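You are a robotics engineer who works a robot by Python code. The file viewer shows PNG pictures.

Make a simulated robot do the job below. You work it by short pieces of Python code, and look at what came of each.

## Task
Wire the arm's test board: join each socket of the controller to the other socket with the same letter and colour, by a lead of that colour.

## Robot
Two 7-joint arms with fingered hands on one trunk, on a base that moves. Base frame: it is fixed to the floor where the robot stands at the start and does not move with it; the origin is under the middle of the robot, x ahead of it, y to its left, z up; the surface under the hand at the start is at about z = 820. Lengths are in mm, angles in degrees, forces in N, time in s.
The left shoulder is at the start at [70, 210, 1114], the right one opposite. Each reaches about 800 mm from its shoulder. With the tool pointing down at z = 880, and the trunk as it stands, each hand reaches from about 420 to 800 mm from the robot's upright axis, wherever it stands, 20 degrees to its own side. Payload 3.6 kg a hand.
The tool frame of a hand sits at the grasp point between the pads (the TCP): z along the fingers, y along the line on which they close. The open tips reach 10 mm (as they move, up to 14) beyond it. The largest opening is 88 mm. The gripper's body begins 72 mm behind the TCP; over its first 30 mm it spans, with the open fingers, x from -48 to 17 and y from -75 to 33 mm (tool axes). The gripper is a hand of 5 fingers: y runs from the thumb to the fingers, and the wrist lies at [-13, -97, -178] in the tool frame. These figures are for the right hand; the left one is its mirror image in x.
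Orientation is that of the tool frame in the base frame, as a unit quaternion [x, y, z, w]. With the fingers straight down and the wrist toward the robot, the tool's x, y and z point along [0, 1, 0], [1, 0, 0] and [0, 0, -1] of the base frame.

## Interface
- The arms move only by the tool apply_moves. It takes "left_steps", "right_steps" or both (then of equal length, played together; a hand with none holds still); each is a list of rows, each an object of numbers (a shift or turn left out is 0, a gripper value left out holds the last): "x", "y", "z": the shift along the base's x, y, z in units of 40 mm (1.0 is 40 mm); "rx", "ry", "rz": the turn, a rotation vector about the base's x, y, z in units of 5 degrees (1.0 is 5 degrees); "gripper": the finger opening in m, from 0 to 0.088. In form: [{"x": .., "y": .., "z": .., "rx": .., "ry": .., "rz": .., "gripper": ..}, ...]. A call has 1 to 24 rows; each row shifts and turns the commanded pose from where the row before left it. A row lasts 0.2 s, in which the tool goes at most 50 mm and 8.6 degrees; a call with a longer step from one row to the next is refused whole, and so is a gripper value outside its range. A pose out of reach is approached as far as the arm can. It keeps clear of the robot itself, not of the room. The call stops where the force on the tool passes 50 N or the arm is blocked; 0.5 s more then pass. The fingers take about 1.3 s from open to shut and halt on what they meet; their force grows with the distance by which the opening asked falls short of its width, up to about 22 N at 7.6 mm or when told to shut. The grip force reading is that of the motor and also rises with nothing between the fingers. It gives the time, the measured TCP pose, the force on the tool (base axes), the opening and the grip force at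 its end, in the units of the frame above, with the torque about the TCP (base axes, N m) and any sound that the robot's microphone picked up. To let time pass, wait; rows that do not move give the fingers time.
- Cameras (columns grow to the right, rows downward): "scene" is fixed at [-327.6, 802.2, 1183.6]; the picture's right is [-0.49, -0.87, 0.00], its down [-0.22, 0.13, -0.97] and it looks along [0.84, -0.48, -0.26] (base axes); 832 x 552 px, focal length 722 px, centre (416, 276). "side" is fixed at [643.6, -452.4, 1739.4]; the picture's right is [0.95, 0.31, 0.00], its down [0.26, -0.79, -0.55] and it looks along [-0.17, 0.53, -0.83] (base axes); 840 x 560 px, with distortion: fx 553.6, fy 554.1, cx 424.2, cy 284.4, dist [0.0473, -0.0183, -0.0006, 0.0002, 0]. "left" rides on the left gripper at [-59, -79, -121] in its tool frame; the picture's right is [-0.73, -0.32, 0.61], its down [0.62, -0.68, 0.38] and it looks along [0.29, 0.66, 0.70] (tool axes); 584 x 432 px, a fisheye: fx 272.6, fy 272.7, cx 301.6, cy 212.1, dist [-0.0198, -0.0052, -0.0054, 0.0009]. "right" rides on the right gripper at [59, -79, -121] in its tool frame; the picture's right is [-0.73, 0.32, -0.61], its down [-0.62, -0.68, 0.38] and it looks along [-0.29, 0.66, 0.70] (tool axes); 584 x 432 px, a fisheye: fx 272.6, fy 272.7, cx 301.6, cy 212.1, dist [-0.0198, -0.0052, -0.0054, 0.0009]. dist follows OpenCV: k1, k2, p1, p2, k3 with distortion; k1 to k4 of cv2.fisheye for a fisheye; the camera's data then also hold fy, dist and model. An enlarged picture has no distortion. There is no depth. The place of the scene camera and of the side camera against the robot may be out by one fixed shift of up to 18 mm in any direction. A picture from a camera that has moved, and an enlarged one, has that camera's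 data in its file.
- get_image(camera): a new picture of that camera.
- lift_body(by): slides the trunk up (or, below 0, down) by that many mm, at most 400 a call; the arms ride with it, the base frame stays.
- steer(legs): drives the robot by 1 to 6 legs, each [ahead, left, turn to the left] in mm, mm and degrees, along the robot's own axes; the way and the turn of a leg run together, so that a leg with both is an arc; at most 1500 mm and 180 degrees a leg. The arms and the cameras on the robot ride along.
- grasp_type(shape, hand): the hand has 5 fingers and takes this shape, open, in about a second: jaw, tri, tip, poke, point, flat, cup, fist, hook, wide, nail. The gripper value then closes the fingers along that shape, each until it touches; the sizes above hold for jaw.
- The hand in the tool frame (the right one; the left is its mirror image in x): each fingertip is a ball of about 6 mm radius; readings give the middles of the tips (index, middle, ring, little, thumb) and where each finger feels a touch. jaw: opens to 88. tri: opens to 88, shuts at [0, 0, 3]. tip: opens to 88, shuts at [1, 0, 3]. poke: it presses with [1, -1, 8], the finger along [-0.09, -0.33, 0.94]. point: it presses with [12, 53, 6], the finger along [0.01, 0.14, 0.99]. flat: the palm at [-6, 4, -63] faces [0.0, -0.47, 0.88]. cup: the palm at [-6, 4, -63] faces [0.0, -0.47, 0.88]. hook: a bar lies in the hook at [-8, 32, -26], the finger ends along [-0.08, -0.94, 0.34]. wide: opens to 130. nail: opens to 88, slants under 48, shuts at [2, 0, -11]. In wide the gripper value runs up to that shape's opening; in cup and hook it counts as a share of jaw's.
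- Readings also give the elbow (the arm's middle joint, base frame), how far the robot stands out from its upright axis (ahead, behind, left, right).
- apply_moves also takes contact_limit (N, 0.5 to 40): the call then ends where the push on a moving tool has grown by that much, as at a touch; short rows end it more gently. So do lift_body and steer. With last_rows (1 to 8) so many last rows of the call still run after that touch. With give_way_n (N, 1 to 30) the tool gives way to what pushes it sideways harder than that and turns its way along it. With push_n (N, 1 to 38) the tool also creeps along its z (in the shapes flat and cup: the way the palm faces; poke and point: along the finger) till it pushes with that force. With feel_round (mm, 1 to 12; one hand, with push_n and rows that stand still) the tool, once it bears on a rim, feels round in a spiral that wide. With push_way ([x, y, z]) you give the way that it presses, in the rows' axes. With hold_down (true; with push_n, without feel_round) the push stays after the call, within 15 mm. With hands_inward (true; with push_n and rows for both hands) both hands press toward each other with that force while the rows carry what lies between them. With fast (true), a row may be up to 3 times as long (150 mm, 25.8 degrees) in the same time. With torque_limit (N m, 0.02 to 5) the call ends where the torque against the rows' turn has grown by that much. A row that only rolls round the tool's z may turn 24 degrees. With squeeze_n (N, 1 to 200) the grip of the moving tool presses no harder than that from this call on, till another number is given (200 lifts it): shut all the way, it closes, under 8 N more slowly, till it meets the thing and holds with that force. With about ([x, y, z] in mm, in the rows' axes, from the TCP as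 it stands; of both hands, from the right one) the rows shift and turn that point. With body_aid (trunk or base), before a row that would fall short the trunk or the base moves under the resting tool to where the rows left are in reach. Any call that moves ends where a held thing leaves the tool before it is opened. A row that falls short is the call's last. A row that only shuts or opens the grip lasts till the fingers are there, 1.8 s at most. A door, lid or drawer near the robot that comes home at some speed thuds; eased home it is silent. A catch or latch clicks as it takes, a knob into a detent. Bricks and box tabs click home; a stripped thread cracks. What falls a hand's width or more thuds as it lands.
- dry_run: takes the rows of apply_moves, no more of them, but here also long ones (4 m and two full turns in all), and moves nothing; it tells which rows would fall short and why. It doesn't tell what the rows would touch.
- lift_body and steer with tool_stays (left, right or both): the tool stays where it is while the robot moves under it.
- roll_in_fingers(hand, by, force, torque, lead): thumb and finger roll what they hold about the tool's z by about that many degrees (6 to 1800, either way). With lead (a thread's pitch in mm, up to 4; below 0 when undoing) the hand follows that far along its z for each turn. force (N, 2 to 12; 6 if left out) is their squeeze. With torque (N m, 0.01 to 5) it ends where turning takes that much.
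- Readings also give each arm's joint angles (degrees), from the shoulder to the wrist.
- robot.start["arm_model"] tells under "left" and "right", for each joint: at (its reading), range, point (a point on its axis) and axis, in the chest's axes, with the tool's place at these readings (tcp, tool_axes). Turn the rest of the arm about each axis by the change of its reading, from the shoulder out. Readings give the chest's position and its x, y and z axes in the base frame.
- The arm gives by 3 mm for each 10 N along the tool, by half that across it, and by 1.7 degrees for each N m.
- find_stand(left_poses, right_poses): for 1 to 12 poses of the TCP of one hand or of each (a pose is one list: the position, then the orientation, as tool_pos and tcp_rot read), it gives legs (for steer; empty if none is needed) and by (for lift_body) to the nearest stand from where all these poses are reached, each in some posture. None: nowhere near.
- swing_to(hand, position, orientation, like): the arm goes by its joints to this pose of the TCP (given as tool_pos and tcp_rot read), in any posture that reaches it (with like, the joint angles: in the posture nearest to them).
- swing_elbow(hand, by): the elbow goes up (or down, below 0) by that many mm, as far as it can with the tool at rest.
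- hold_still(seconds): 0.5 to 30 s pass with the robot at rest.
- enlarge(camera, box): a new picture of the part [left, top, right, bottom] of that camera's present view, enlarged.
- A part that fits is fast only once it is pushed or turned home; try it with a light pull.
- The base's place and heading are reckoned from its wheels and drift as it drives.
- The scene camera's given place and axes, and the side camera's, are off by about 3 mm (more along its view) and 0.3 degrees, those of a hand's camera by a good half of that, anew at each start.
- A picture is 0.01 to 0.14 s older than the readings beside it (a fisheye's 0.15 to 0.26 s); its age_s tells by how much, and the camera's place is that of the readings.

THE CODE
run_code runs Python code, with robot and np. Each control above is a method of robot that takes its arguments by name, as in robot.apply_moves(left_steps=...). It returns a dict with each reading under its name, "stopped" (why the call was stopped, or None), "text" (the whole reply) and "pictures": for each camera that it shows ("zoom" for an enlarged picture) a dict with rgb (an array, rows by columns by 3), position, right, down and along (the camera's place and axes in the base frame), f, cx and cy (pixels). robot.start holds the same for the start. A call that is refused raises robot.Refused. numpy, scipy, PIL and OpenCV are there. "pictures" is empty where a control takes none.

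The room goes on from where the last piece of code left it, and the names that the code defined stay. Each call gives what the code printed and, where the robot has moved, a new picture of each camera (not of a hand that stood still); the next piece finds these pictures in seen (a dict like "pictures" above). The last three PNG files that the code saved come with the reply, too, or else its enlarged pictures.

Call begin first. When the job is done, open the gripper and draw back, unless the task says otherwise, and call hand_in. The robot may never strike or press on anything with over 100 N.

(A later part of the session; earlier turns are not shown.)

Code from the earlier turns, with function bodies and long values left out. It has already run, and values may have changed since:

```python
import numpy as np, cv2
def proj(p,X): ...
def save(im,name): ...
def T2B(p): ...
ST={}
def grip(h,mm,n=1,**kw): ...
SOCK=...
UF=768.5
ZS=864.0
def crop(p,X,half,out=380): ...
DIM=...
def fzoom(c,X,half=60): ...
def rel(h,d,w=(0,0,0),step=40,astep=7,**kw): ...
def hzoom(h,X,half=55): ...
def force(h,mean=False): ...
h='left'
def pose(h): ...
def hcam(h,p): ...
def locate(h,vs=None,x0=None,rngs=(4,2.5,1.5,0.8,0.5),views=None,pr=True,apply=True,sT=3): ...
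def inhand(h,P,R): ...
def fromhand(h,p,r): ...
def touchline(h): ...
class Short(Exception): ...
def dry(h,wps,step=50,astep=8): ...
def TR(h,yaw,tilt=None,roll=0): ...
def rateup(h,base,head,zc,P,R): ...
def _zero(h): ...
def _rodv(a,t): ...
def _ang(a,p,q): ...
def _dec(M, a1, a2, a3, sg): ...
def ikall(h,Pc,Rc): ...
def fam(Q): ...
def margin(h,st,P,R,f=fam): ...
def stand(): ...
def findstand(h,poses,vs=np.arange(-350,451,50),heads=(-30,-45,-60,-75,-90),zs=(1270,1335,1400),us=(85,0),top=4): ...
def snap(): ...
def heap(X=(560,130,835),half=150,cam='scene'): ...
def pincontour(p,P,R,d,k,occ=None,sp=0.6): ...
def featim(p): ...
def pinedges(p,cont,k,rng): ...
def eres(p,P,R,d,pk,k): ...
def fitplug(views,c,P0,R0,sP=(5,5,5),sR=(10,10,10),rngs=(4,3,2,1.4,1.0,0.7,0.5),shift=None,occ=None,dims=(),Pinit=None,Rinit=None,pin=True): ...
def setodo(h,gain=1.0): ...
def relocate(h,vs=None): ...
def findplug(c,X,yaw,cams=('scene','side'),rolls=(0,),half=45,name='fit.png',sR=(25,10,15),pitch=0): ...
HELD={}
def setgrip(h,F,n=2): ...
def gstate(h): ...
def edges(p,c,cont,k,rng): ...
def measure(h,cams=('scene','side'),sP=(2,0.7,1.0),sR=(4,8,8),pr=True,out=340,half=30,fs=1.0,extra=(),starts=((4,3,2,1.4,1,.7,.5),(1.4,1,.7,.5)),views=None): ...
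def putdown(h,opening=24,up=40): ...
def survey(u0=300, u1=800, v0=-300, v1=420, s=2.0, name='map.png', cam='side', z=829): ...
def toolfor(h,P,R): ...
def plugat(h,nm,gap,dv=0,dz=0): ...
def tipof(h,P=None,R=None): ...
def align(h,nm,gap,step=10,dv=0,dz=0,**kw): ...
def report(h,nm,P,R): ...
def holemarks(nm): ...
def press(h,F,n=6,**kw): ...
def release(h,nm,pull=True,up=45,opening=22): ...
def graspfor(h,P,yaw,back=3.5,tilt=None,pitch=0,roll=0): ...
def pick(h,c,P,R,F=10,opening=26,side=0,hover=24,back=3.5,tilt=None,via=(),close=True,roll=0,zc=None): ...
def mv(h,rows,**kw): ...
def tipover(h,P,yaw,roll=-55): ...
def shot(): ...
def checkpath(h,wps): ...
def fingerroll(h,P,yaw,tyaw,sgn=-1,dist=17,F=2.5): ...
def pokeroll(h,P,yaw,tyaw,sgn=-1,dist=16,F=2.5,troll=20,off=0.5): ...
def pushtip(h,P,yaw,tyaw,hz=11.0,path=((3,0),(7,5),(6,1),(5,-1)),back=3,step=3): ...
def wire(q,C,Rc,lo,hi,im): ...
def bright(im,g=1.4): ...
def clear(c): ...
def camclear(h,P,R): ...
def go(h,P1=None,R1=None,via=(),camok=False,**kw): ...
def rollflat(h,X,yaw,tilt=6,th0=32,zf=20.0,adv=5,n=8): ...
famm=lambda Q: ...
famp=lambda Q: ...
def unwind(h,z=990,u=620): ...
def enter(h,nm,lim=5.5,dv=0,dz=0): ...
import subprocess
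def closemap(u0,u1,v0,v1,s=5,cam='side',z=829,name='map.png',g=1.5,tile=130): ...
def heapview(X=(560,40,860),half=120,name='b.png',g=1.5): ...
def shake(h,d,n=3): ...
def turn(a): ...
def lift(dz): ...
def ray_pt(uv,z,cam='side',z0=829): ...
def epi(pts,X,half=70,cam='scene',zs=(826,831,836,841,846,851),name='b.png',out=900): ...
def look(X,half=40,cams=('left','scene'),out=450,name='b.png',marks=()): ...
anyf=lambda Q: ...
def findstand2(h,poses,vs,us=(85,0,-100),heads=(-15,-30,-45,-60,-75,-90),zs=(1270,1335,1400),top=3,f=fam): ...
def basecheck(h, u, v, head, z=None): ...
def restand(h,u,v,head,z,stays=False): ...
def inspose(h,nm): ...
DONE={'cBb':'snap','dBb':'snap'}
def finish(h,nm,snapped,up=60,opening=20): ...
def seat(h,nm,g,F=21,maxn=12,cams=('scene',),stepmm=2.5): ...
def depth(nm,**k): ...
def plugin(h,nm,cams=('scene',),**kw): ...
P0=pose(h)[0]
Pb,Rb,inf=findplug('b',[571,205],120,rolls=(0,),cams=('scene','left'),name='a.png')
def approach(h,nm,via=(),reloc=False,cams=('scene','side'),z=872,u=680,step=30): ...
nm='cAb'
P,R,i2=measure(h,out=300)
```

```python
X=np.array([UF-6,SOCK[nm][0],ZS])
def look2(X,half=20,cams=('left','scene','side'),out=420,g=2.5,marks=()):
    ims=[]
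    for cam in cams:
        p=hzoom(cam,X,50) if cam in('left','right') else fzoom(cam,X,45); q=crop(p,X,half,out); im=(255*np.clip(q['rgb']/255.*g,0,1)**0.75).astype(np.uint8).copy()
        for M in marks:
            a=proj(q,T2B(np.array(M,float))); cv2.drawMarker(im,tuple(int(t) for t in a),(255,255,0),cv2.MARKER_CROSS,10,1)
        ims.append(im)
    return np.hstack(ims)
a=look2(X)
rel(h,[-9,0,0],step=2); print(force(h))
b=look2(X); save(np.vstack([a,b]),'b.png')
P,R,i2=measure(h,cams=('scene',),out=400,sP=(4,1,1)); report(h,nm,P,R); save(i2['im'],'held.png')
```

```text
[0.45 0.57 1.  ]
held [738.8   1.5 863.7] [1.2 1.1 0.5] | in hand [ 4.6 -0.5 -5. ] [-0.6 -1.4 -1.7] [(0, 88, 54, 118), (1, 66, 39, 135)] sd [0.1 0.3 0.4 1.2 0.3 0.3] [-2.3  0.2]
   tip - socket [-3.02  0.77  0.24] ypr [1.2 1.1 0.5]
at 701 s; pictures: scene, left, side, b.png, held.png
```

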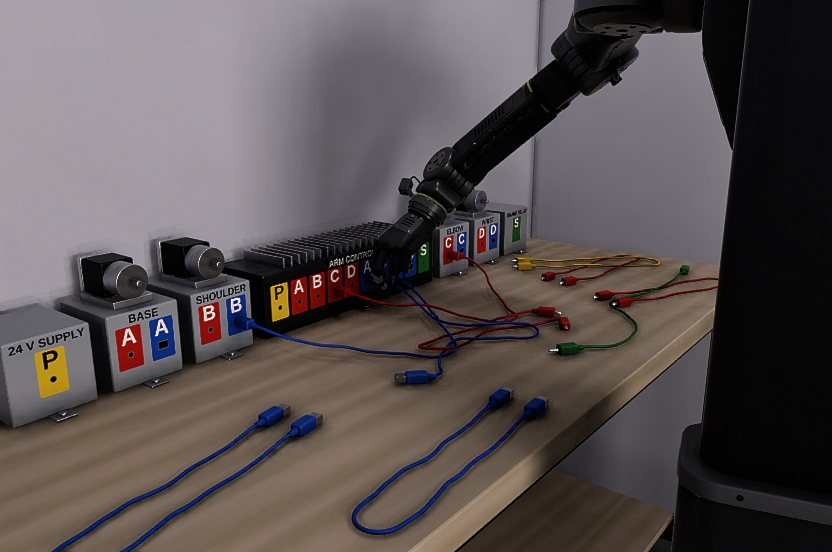

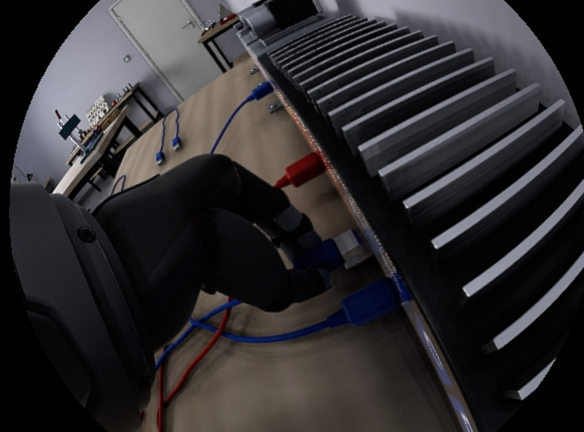

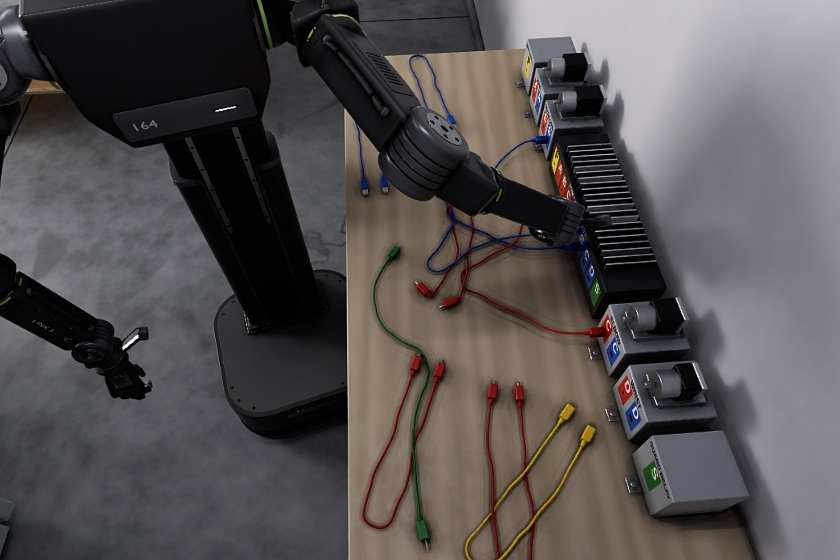

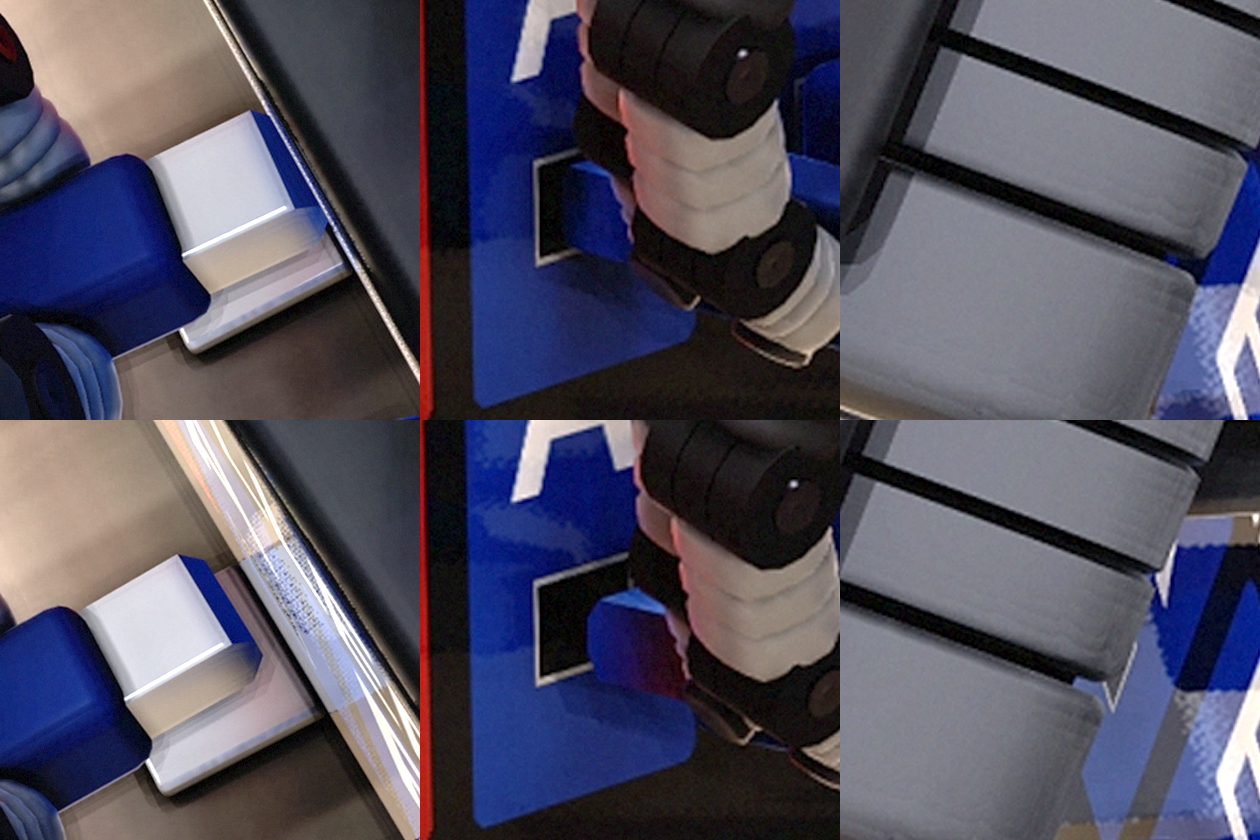

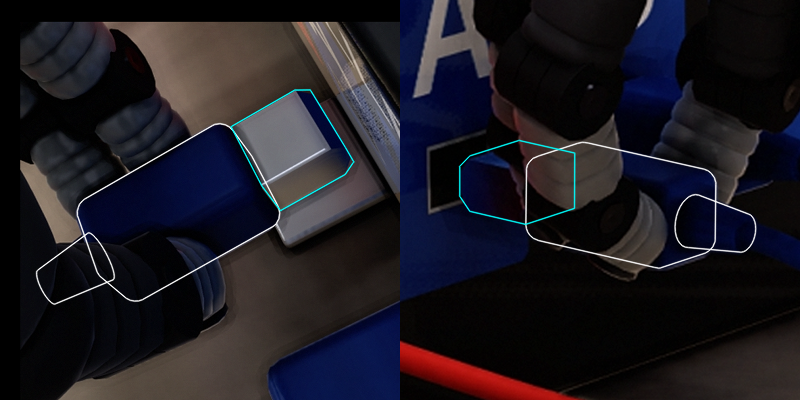

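```python
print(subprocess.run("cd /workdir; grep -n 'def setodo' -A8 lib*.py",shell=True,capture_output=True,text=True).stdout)
rel(h,[-30,0,0],step=10); setgrip(h,10); relocate(h)
for i in range(3):
    P,R,i2=measure(h,cams=('scene',),out=300,sP=(3,1,1)); report(h,nm,P,R); mv(h,[{}]*2)
gstate(h); save(i2['im'],'held.png')
```

```text
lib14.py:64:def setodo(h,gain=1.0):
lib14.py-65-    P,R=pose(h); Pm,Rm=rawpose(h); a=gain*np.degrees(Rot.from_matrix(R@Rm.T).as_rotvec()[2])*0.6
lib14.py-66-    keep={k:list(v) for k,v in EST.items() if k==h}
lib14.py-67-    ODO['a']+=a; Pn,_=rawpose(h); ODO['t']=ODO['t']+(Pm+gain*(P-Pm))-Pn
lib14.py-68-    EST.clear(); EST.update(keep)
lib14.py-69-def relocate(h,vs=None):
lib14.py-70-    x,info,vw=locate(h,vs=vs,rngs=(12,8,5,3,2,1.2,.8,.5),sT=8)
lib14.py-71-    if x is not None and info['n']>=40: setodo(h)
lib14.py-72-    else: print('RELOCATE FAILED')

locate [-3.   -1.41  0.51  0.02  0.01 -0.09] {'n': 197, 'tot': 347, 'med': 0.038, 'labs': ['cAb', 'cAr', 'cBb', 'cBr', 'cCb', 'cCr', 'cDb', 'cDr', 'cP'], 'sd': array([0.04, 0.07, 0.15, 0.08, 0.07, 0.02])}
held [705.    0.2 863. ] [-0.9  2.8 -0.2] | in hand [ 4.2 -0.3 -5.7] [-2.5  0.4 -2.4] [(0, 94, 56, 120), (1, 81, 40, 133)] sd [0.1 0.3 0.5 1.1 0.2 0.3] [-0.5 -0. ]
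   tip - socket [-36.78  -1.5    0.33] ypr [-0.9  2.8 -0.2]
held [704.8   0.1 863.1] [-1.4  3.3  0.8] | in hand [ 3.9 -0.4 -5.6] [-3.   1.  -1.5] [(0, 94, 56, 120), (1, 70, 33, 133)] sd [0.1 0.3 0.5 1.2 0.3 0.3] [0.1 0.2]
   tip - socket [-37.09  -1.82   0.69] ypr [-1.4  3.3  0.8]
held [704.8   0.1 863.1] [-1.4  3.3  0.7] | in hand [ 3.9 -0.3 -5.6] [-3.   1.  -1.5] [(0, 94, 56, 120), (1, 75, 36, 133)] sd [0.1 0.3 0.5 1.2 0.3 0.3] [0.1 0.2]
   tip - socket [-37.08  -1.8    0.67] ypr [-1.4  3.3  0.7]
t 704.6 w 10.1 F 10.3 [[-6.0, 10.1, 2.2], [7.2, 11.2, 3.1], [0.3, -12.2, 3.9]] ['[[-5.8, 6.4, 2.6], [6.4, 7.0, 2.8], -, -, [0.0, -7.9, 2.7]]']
at 705 s; pictures: scene, left, side, held.png
```

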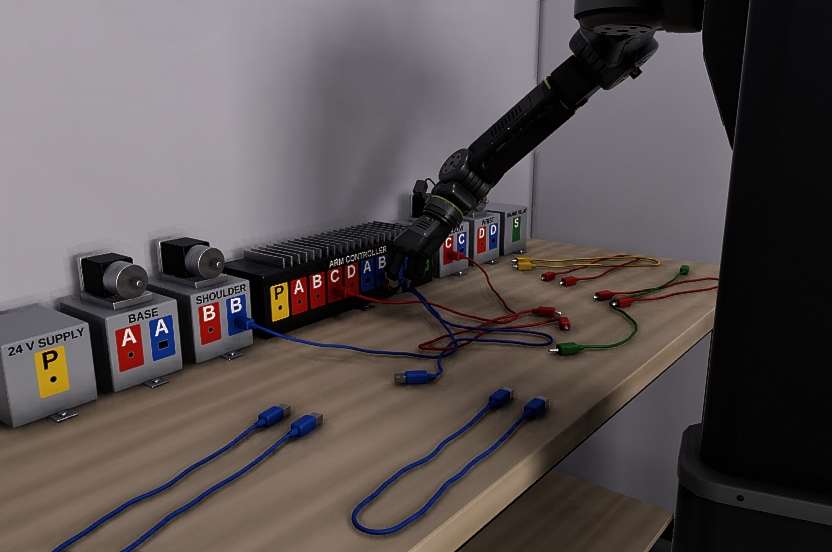

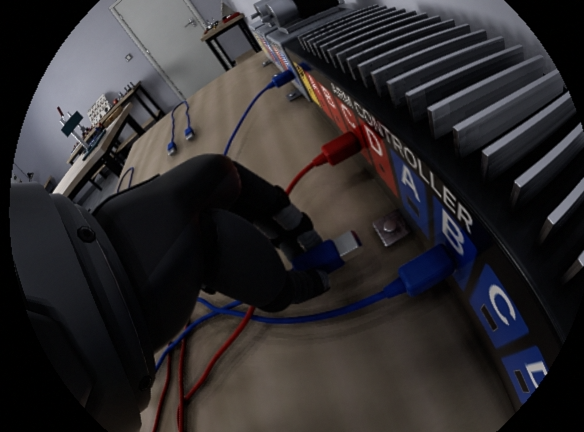

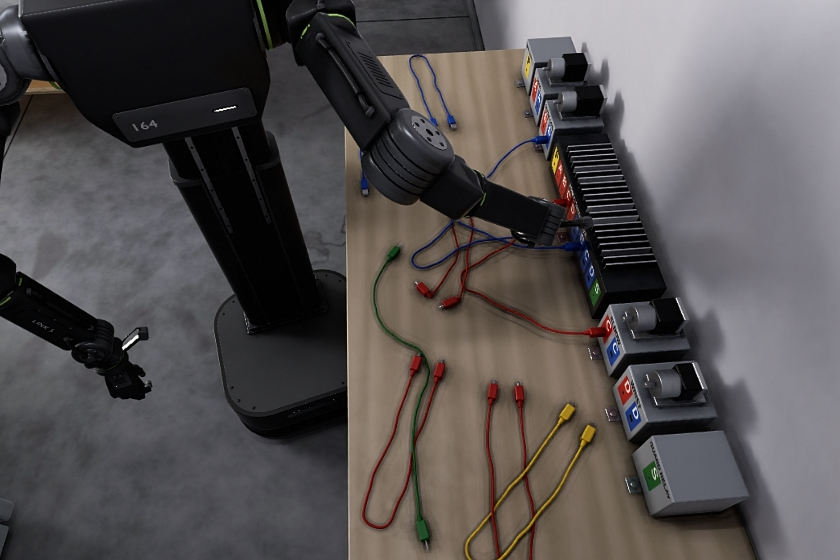

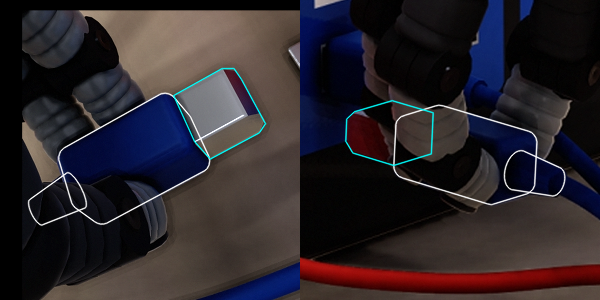

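```python
open('/workdir/lib29.py','w').write('''
def enter(h,nm,lim=5.5,dv=0,dz=0):
    d=DIM[SOCK[nm][1]]
    align(h,nm,3,step=6,contact_limit=3,dv=dv,dz=dz,camok=True)
    for k in range(2):
        P,R,i2=measure(h,cams=('scene',),out=300,extra=holemarks(nm),pr=False); report(h,nm,P,R)
        e=np.array([UF,SOCK[nm][0]+dv,ZS+dz])-tipof(h,P,R); e[0]=0
        if np.linalg.norm(e)<0.45: break
        rel(h,e*(1 if k==0 else 0.7))
    P0=pose(h)[0]; r=rel(h,[3+d['Lp']-1,0,0],step=0.8,contact_limit=lim)
    print('moved',(pose(h)[0]-P0).round(1),'F',force(h).round(1))
    g,im=depth(nm,g0=np.arange(d['Lp']+1,0,-3),out=300)
    save(np.hstack([i2['im'],im,look2([UF-6,SOCK[nm][0],ZS],cams=('left','scene'),out=300,g=1.8)]),'held.png'); return g
def approach(h,nm,via=(),cams=('scene','side'),z=872,u=680,step=30):
    v=SOCK[nm][0]
    go(h,[u,v,z],TR(h,0),via=via,step=step,q=True)
    relocate(h)
    P,R,i1=measure(h,cams=cams,out=300,sP=(3,1,1.5),sR=(8,15,10)); HELD[h]['ih0']=HELD[h]['ih']
    Pt,Rt=toolfor(h,*plugat(h,nm,32))
    if z>876: go(h,Pt+[0,0,z-872],Rt,step=10,astep=4,q=True)
    align(h,nm,32); locate(h)
    P,R,i2=measure(h,cams=cams,out=300); report(h,nm,P,R); HELD[h]['ih0']=HELD[h]['ih']
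    save(np.vstack([i1['im'],i2['im']]),'appr.png')
    print('q',np.round(ST[h+'_joint angles']).astype(int),'F',force(h).round(1))
''')
exec(open('/workdir/lib29.py').read())
HELD[h]['ih0']=HELD[h]['ih']
align(h,nm,32); locate(h); P,R,i2=measure(h,cams=('scene',),out=300); report(h,nm,P,R)
g,sn=plugin(h,nm)
```

```text
locate [-0.63  0.24  1.1  -0.05 -0.13 -0.48] {'n': 44, 'tot': 220, 'med': 0.109, 'labs': ['cAb', 'cBb', 'cCb', 'cDb', 'cDr', 'cP'], 'sd': array([0.07, 0.11, 1.47, 0.2 , 0.18, 0.04])}
held [709.8   1.8 864.4] [ 0.5 -1.6 -1. ] | in hand [ 4.4  0.  -6.3] [-2.  -0.9 -2.4] [(0, 95, 57, 120), (1, 74, 39, 134)] sd [0.1 0.3 0.5 1.1 0.3 0.3] [ 0.8 -1.2]
   tip - socket [-32.03   0.77  -0.33] ypr [ 0.5 -1.6 -1. ]
   tip - socket [-2.79 -0.16  0.22] ypr [ 0.1 -0.2 -0.2]
STOPPED: stopped in row 18 (left hand): touch
moved [10.8 -0.8 -0.2] F [-2.9  0.5 -0.4]
cAb gap 6.34 off [-0.  0.] [ 0.2  0.1 -0.5] [(0, 23, 0, 80)]  
cAb gap 6.44 off [-0.  0.] [-0.1  0.5 -0.6] [(0, 23, 0, 80)]     F [-4.9  0.3  0.8] tcp u 747.1
cAb gap 5.52 off [-0.1  0.1] [ 0.2  0.  -0.6] [(0, 25, 0, 80)]     F [-7.8 -0.3  0.4] tcp u 749.1
cAb gap 4.36 off [-0.2  0.5] [ 0.7 -1.3 -0.5] [(0, 27, 0, 81)]     F [-10.8   1.3  -0.9] tcp u 751.2
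  >> heard: snap
cAb gap 0.98 off [-0.1  0.3] [-0.   0.6 -0.8] [(0, 30, 0, 80)]     F [-9.  -0.1  0.5] tcp u 753.2
cAb gap 0.08 off [-0.1  0.3] [ 0.   0.3 -0.9] [(0, 32, 0, 80)]     F [-13.3   2.4   1.9] tcp u 755.6
cAb gap 0.05 off [-0.1  0.3] [ 0.   0.4 -1.1] [(0, 34, 0, 79)]     F [-16.3   1.8  -0.9] tcp u 756.7
cAb gap 0.25 off [0.1 0.1] [ 0.   0.  -0.3] [(0, 19, 0, 79), (1, 66, 0, 91)]
at 726 s; pictures: scene, left, side, held.png, seat.png, done.png
```

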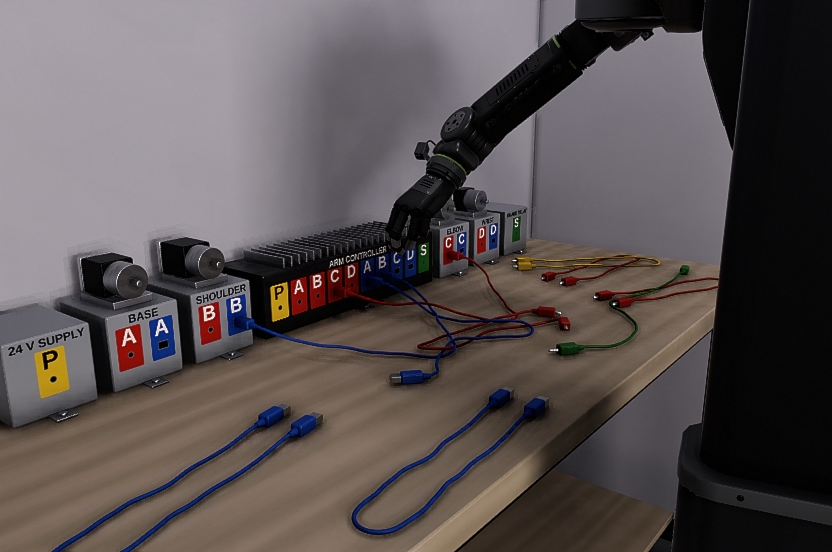

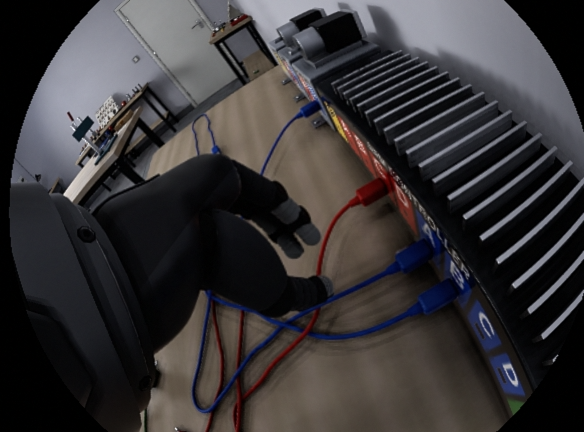

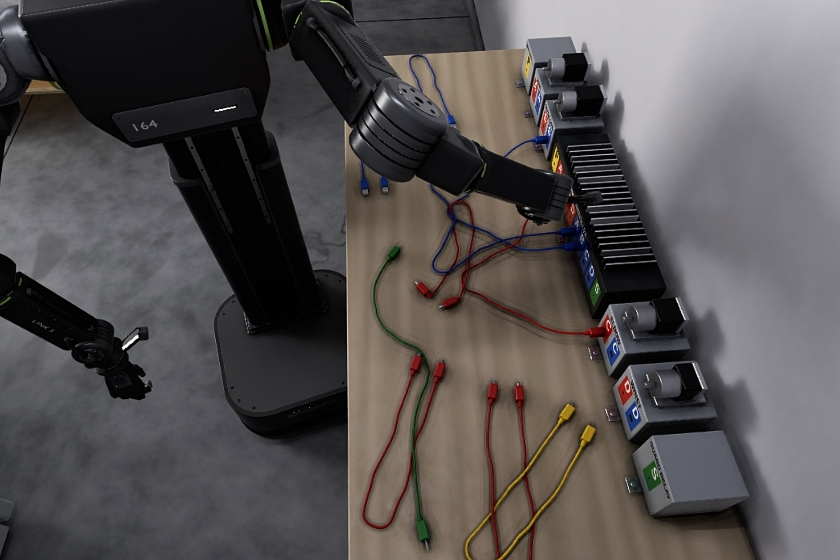

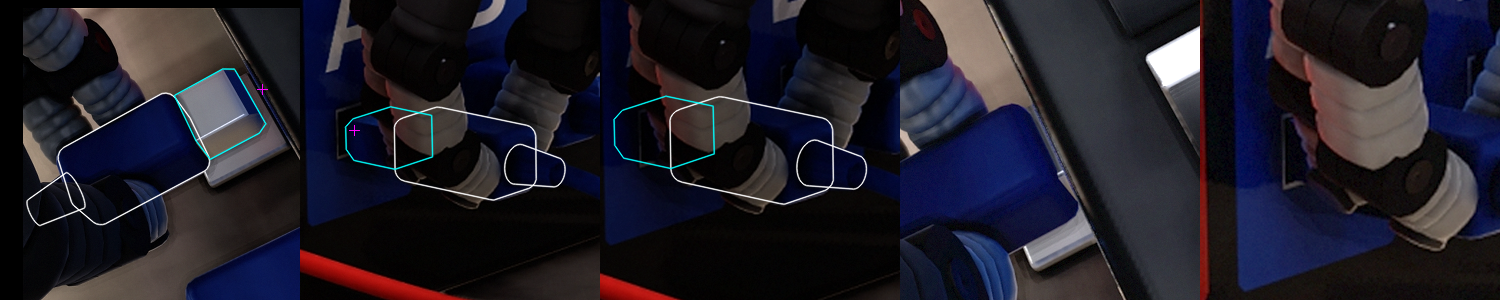

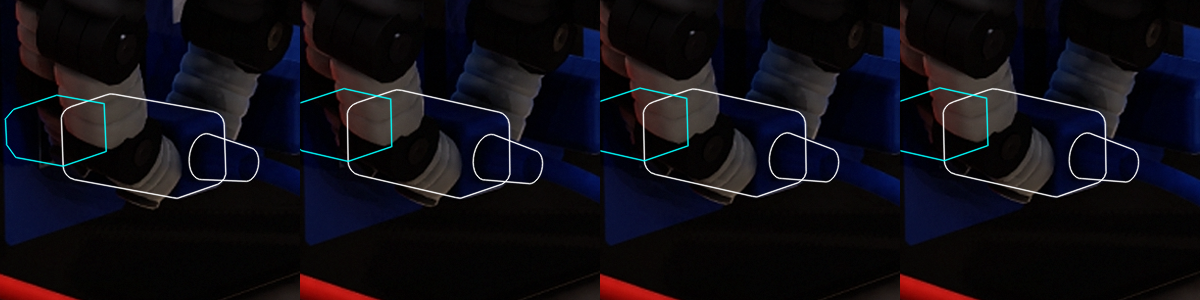

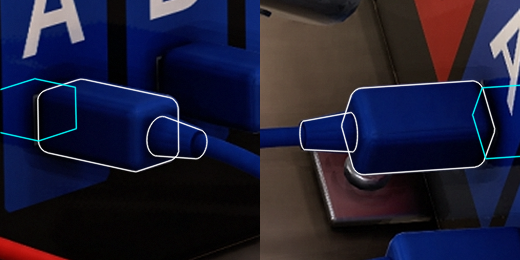

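```python
def repush(h,nm,opening=20):
    v=SOCK[nm][0]; G=np.array([UF-DIM['b']['L']/2-5.5,v,ZS+4.8])
    go(h,[690,v,905],TR(h,0),q=True); relocate(h)
    if abs(ST[h+'_gripper_width']-opening)>3: grip(h,opening)
    go(h,G+[-3,0.5,22],TR(h,0),step=15,q=True,camok=True)
    r=go(h,G+[0,0.5,0],TR(h,0),step=2.5,q=True,camok=True,contact_limit=3,check=False)
    a=look2([UF-14,v,ZS],half=35,cams=('left','scene'),out=350,g=1.8); print(touchline(h),force(h))
    if r['stopped']: save(a,'b.png'); raise Short('touched')
    setgrip(h,21); gstate(h)
    for i in range(5):
        r=rel(h,[2,0,0],step=0.7,contact_limit=12); f=force(h); g,im=depth(nm,g0=(0,1.5),out=350); print(f.round(1))
        if f[0]<-14: break
    save(np.hstack([a,im]),'b.png'); return finish(h,nm,True)
repush(h,'cBb')
```

```text
locate [-0.56  0.69  0.29  0.07 -0.1  -0.12] {'n': 153, 'tot': 360, 'med': 0.068, 'labs': ['cAb', 'cBb', 'cBr', 'cCb', 'cCr', 'cDb', 'cDr', 'cS'], 'sd': array([0.07, 0.12, 0.21, 0.1 , 0.09, 0.03])}
STOPPED: stopped in row 9 (left hand): touch
go left [746.  -36.6 872.4] err [ 3.3  0.4 -3.6] [ 0.  -0.3 -0.4] q [ 82  13 130  67  31  50 -57] F [-0.4 -0.6  1.8]
['left_touch: [-, [5.9, 29.6, 1.7], -, -, -]'] [-0.36 -0.61  1.8 ]
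Traceback (most recent call last):
  File "code140", line 14, in <module>
    repush(h,'cBb')
    ~~~~~~^^^^^^^^^
  File "code140", line 8, in repush
    if r['stopped']: save(a,'b.png'); raise Short('touched')
                                      ^^^^^^^^^^^^^^^^^^^^^^
Short: touched
at 731 s; pictures: scene, left, side, b.png
```

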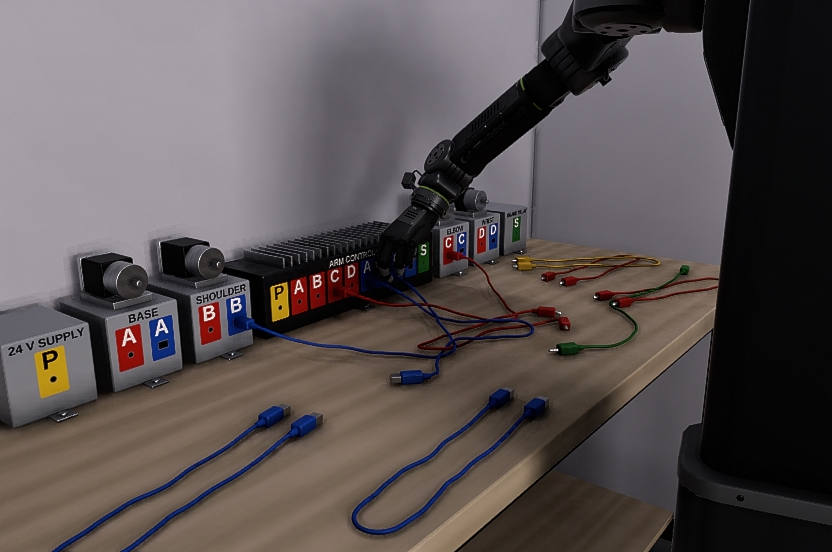

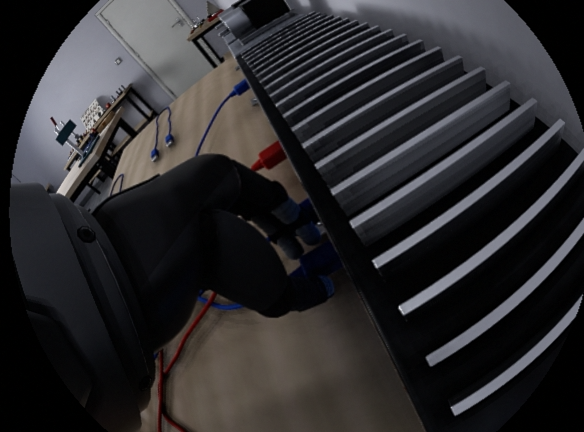

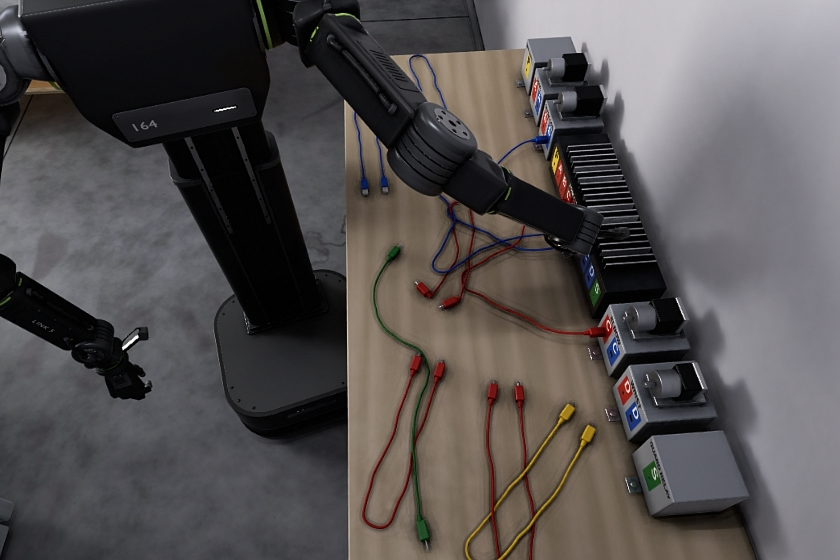

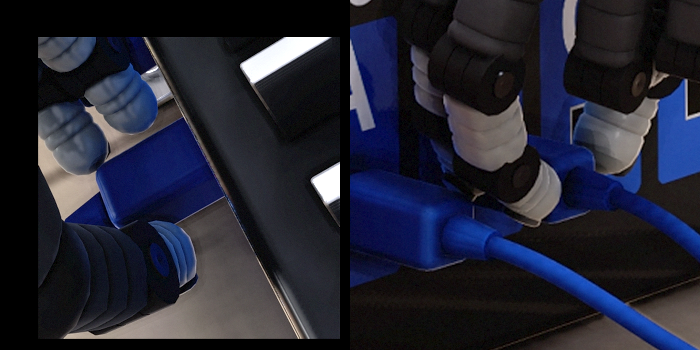

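```python
nm='cBb'
rel(h,[0,-1.5,1]); grip(h,16.5,n=2); r=rel(h,[1,0,-3],step=1,contact_limit=3); print(pose(h)[0],touchline(h))
setgrip(h,21); gstate(h); rel(h,[0,1,0]); print(force(h))
for i in range(5):
    r=rel(h,[2,0,0],step=0.7,contact_limit=12); f=force(h); g,im=depth(nm,g0=(0,1.5),out=350); print(f.round(1))
    if f[0]<-14: break
save(im,'b.png')
open('/workdir/lib30.py','w').write('''
def finish(h,nm,snapped,up=60,opening=19):
    f=-force(h)[0]; rel(h,[-max(0,f)*0.3,0,0],step=1.5)
    tight=any(20<SOCK[k][0]-SOCK[nm][0]<42 for k in DONE)
    grip(h,17.5 if tight else opening,n=2); HELD.pop(h,None)
    rel(h,[-1.5,-0.8 if tight else 0,3],step=2); rel(h,[-5,0,24],step=6,contact_limit=5); rel(h,[-55,0,up-24],step=18)
    DONE[nm]='snap' if snapped else 'nosnap'
    g,im=depth(nm,cams=('scene','side'),g0=(0,1.5,3),out=260); save(im,'done.png'); return g
''')
exec(open('/workdir/lib30.py').read())
finish(h,nm,True)
```

```text
[747.83 -38.11 870.31] ['left_touch: [-, [6.9, 31.8, -0.5], -, -, -]']
t 735.2 w 8.0 F 21.3 [[-5.1, 11.3, 3.2], [4.9, 10.7, 3.2], [0.0, -11.1, 2.3]] ['[[-3.7, 8.0, 2.6], [4.3, 8.1, 2.9], -, -, [0.4, -8.3, 2.2]]']
[-5.54 -0.33  0.1 ]
cBb gap -0.22 off [0. 0.] [-0.1  0.3 -0.5] [(0, 15, 0, 80)]  [-9.   0.3  1.2]
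cBb gap -0.08 off [ 0.  -0.1] [-0.3  0.8 -0.4] [(0, 15, 0, 80)]  [-14.3   1.2  -0.2]
cBb gap 0.75 off [ 0.1 -0.1] [-0.2  1.3 -0.8] [(0, 19, 0, 79), (1, 46, 0, 90)]
at 745 s; pictures: scene, left, side, b.png, done.png
```

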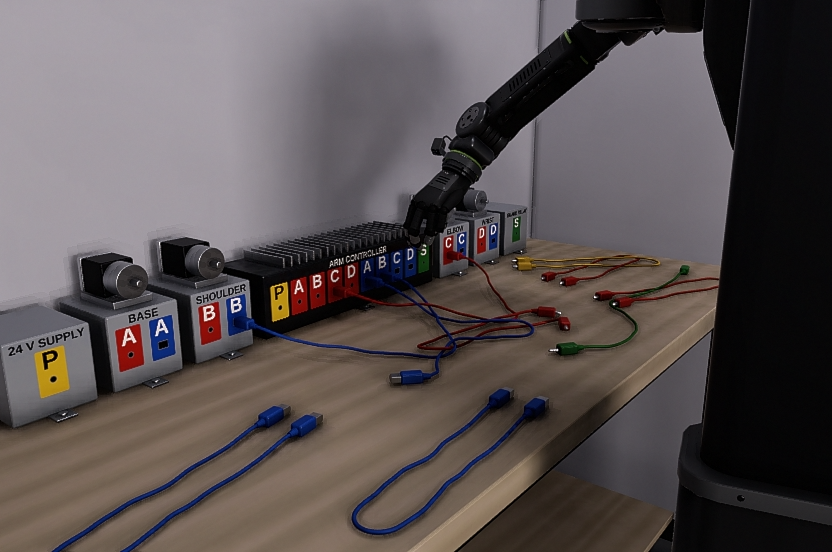

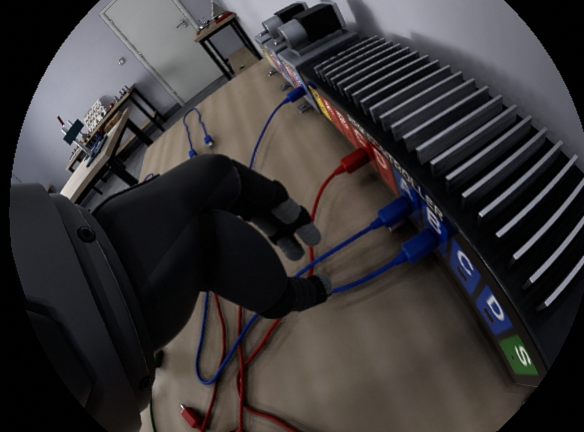

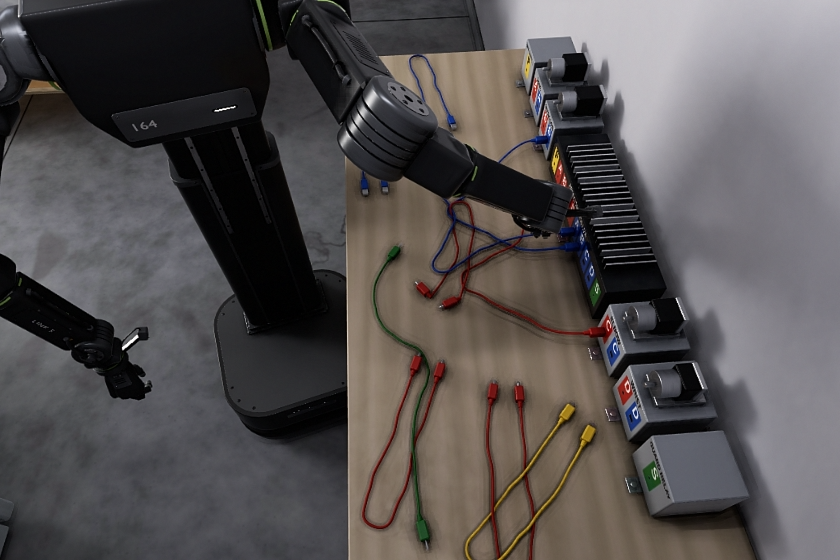

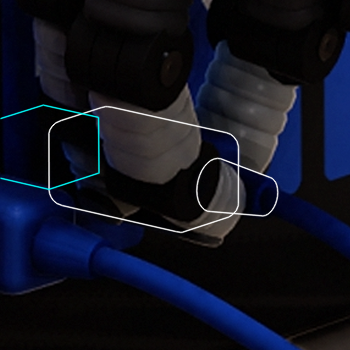

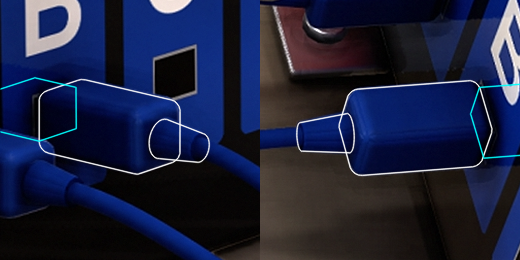

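```python
go(h,[640,330,950],TR(h,20))
ims=[look2([UF-6,SOCK[k][0],ZS],half=16,cams=('side',),out=340,g=1.8) for k in ('cBb','cAb','dBb','cCr')]
ims2=[look2([UF-6,SOCK[k][0],ZS],half=16,cams=('scene',),out=340,g=1.8) for k in ('cBb','cAb','dBb','cCr')]
save(np.vstack([np.hstack(ims),np.hstack(ims2)]),'b.png')
for k in ('cBb','cAb','dBb','cCr','dCr'): depth(k,cams=('scene','side'),g0=(0,1.5))
closemap(420,720,-190,270,s=2.6,tile=150);
Pa,Ra,inf=findplug('b',[507,205],65,rolls=(0,90),name='a.png')
```

```text
go left [641.9 331.  950.5] err [-1.9 -1.  -0.5] [-0.   0.2 -0.1] q [116  50 117 114  27   5 -88] F [-1.   0.1 -0.6]
cBb gap 0.7 off [ 0.1 -0.1] [-0.5  1.3 -1.2] [(0, 19, 0, 78), (1, 47, 0, 91)]
cAb gap 0.74 off [ 0.2 -0.1] [-1.   2.1 -0.7] [(0, 13, 0, 78), (1, 69, 0, 91)]
dBb gap 0.54 off [-0.3  0.2] [ 1.4 -0.  -0.2] [(0, 21, 0, 70), (1, 76, 0, 89)]
cCr gap 0.43 off [0.1 0. ] [-0.2  0.  -2.9] [(0, 12, 0, 90), (1, 52, 0, 101)]
dCr gap 0.47 off [0.1 0.1] [-0.2  0.2 -4.4] [(0, 52, 0, 96), (1, 68, 0, 102)]
plug [511.4 210.5 829.2] [46.9 -0.6 -1.2] [(0, 101, 28, 155), (1, 120, 49, 136)] [-0.1 -0.  -0.1  0. ]
at 748 s; pictures: scene, left, side, b.png, map.png, a.png
```

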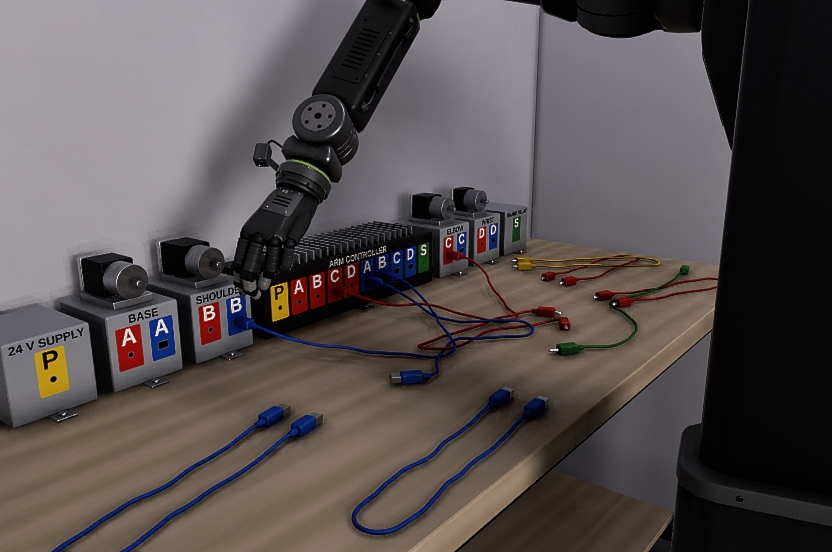

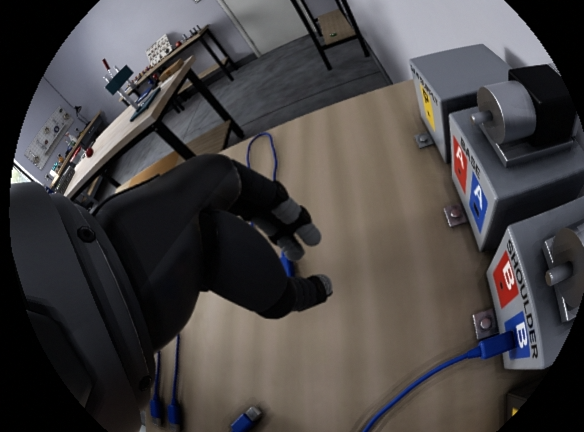

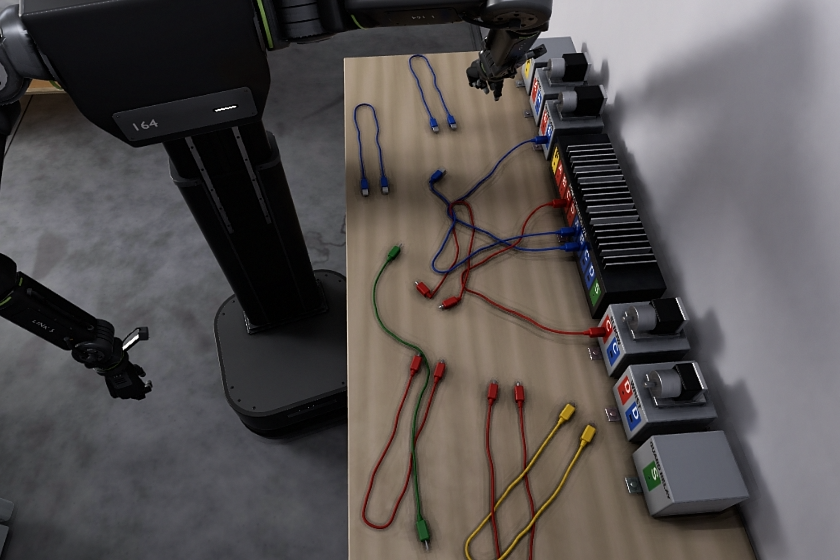

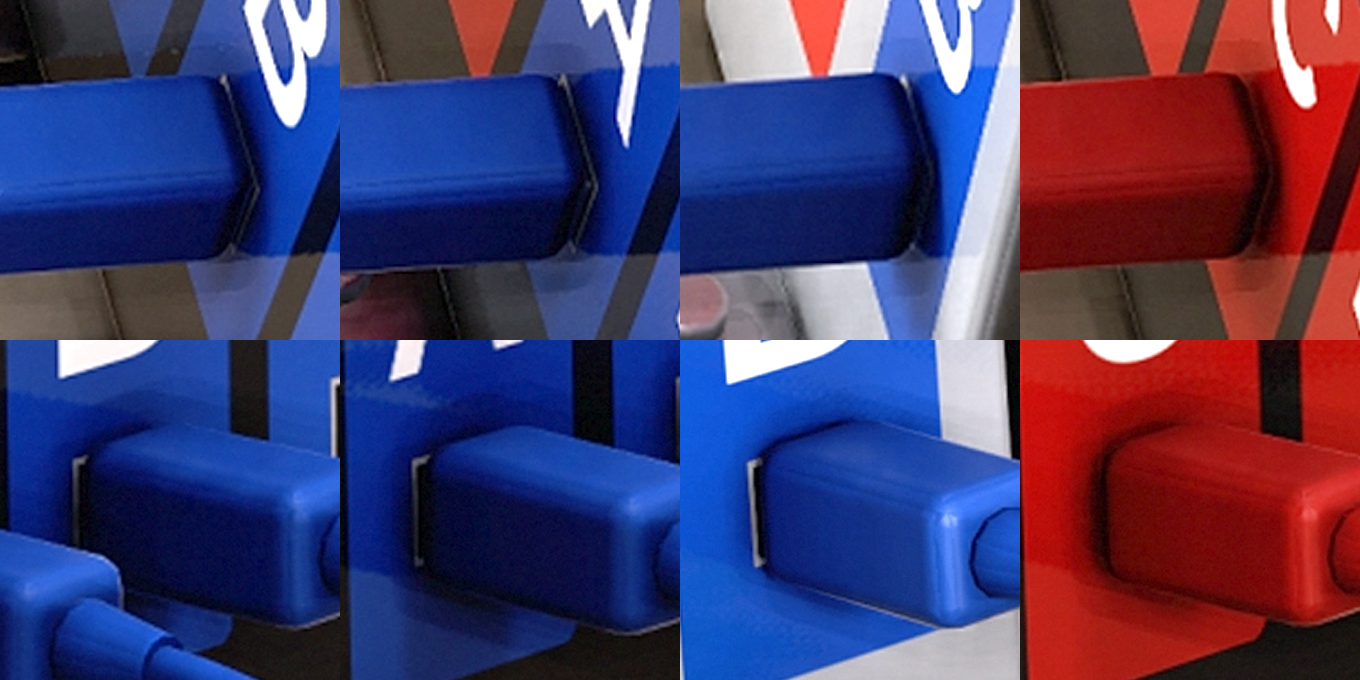

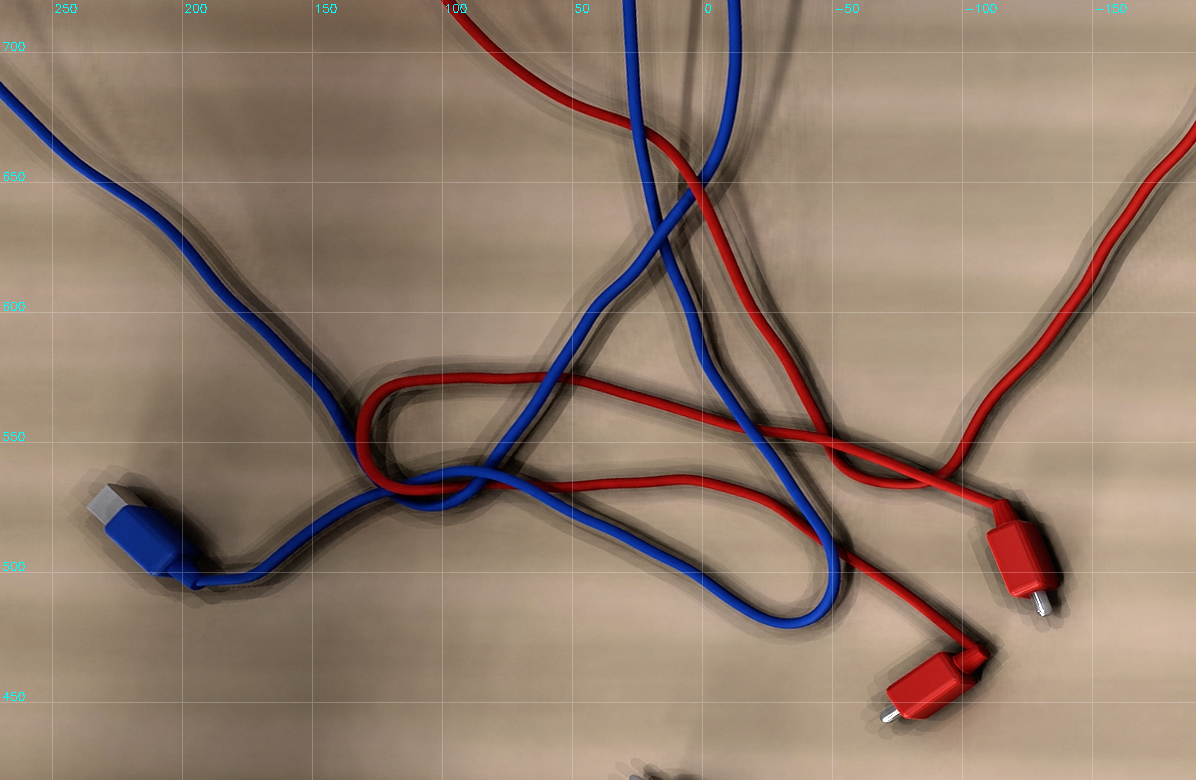

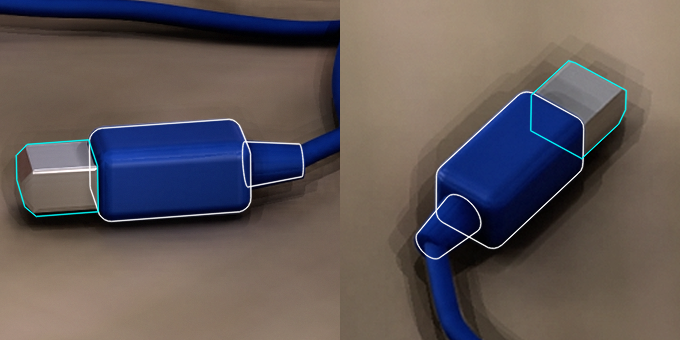

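```python
nm='dAb'; print([round(margin(h,stand(),*p)[0]) for p in [graspfor(h,Pa,47)]+inspose(h,nm)])
pick(h,'b',Pa,Ra,F=10,opening=26,back=4.5,via=[([540,230,900],TR(h,45))])
rel(h,[0,0,25],step=6)
go(h,[620,310,875],TR(h,25),step=12,contact_limit=2.5)
heapview((580,90,840),half=170)
```

```text
[18, 32, 30]
hover fit [-1.1 -2.1  0.1] [47.2 -1.7 -1.3] [(0, 110, 56, 121)]
STOPPED: stopped in row 8 (left hand): touch
touch z 835.0 ['left_touch: [-, [10.5, 16.3, 9.6], -, -, -]']
low fit [0.3 0.6 0.6] [(0, 129, 57, 154)]
t 756.7 w 9.3 F 10.0 [[-7.2, 10.1, 3.2], [7.6, 10.1, 3.7], [0.7, -12.9, 3.7]] ['[[-7.4, 6.7, 3.3], [7.9, 5.7, 3.6], -, -, [0.1, -9.3, 3.4]]']
go left [620.7 310.5 875.1] err [-0.7 -0.5 -0.1] [-0.1 -0.1  0. ] q [  83   41  137  108   79   18 -116] F [0.6 0.4 0.1]
at 765 s; pictures: scene, left, side, fit.png, b.png
```

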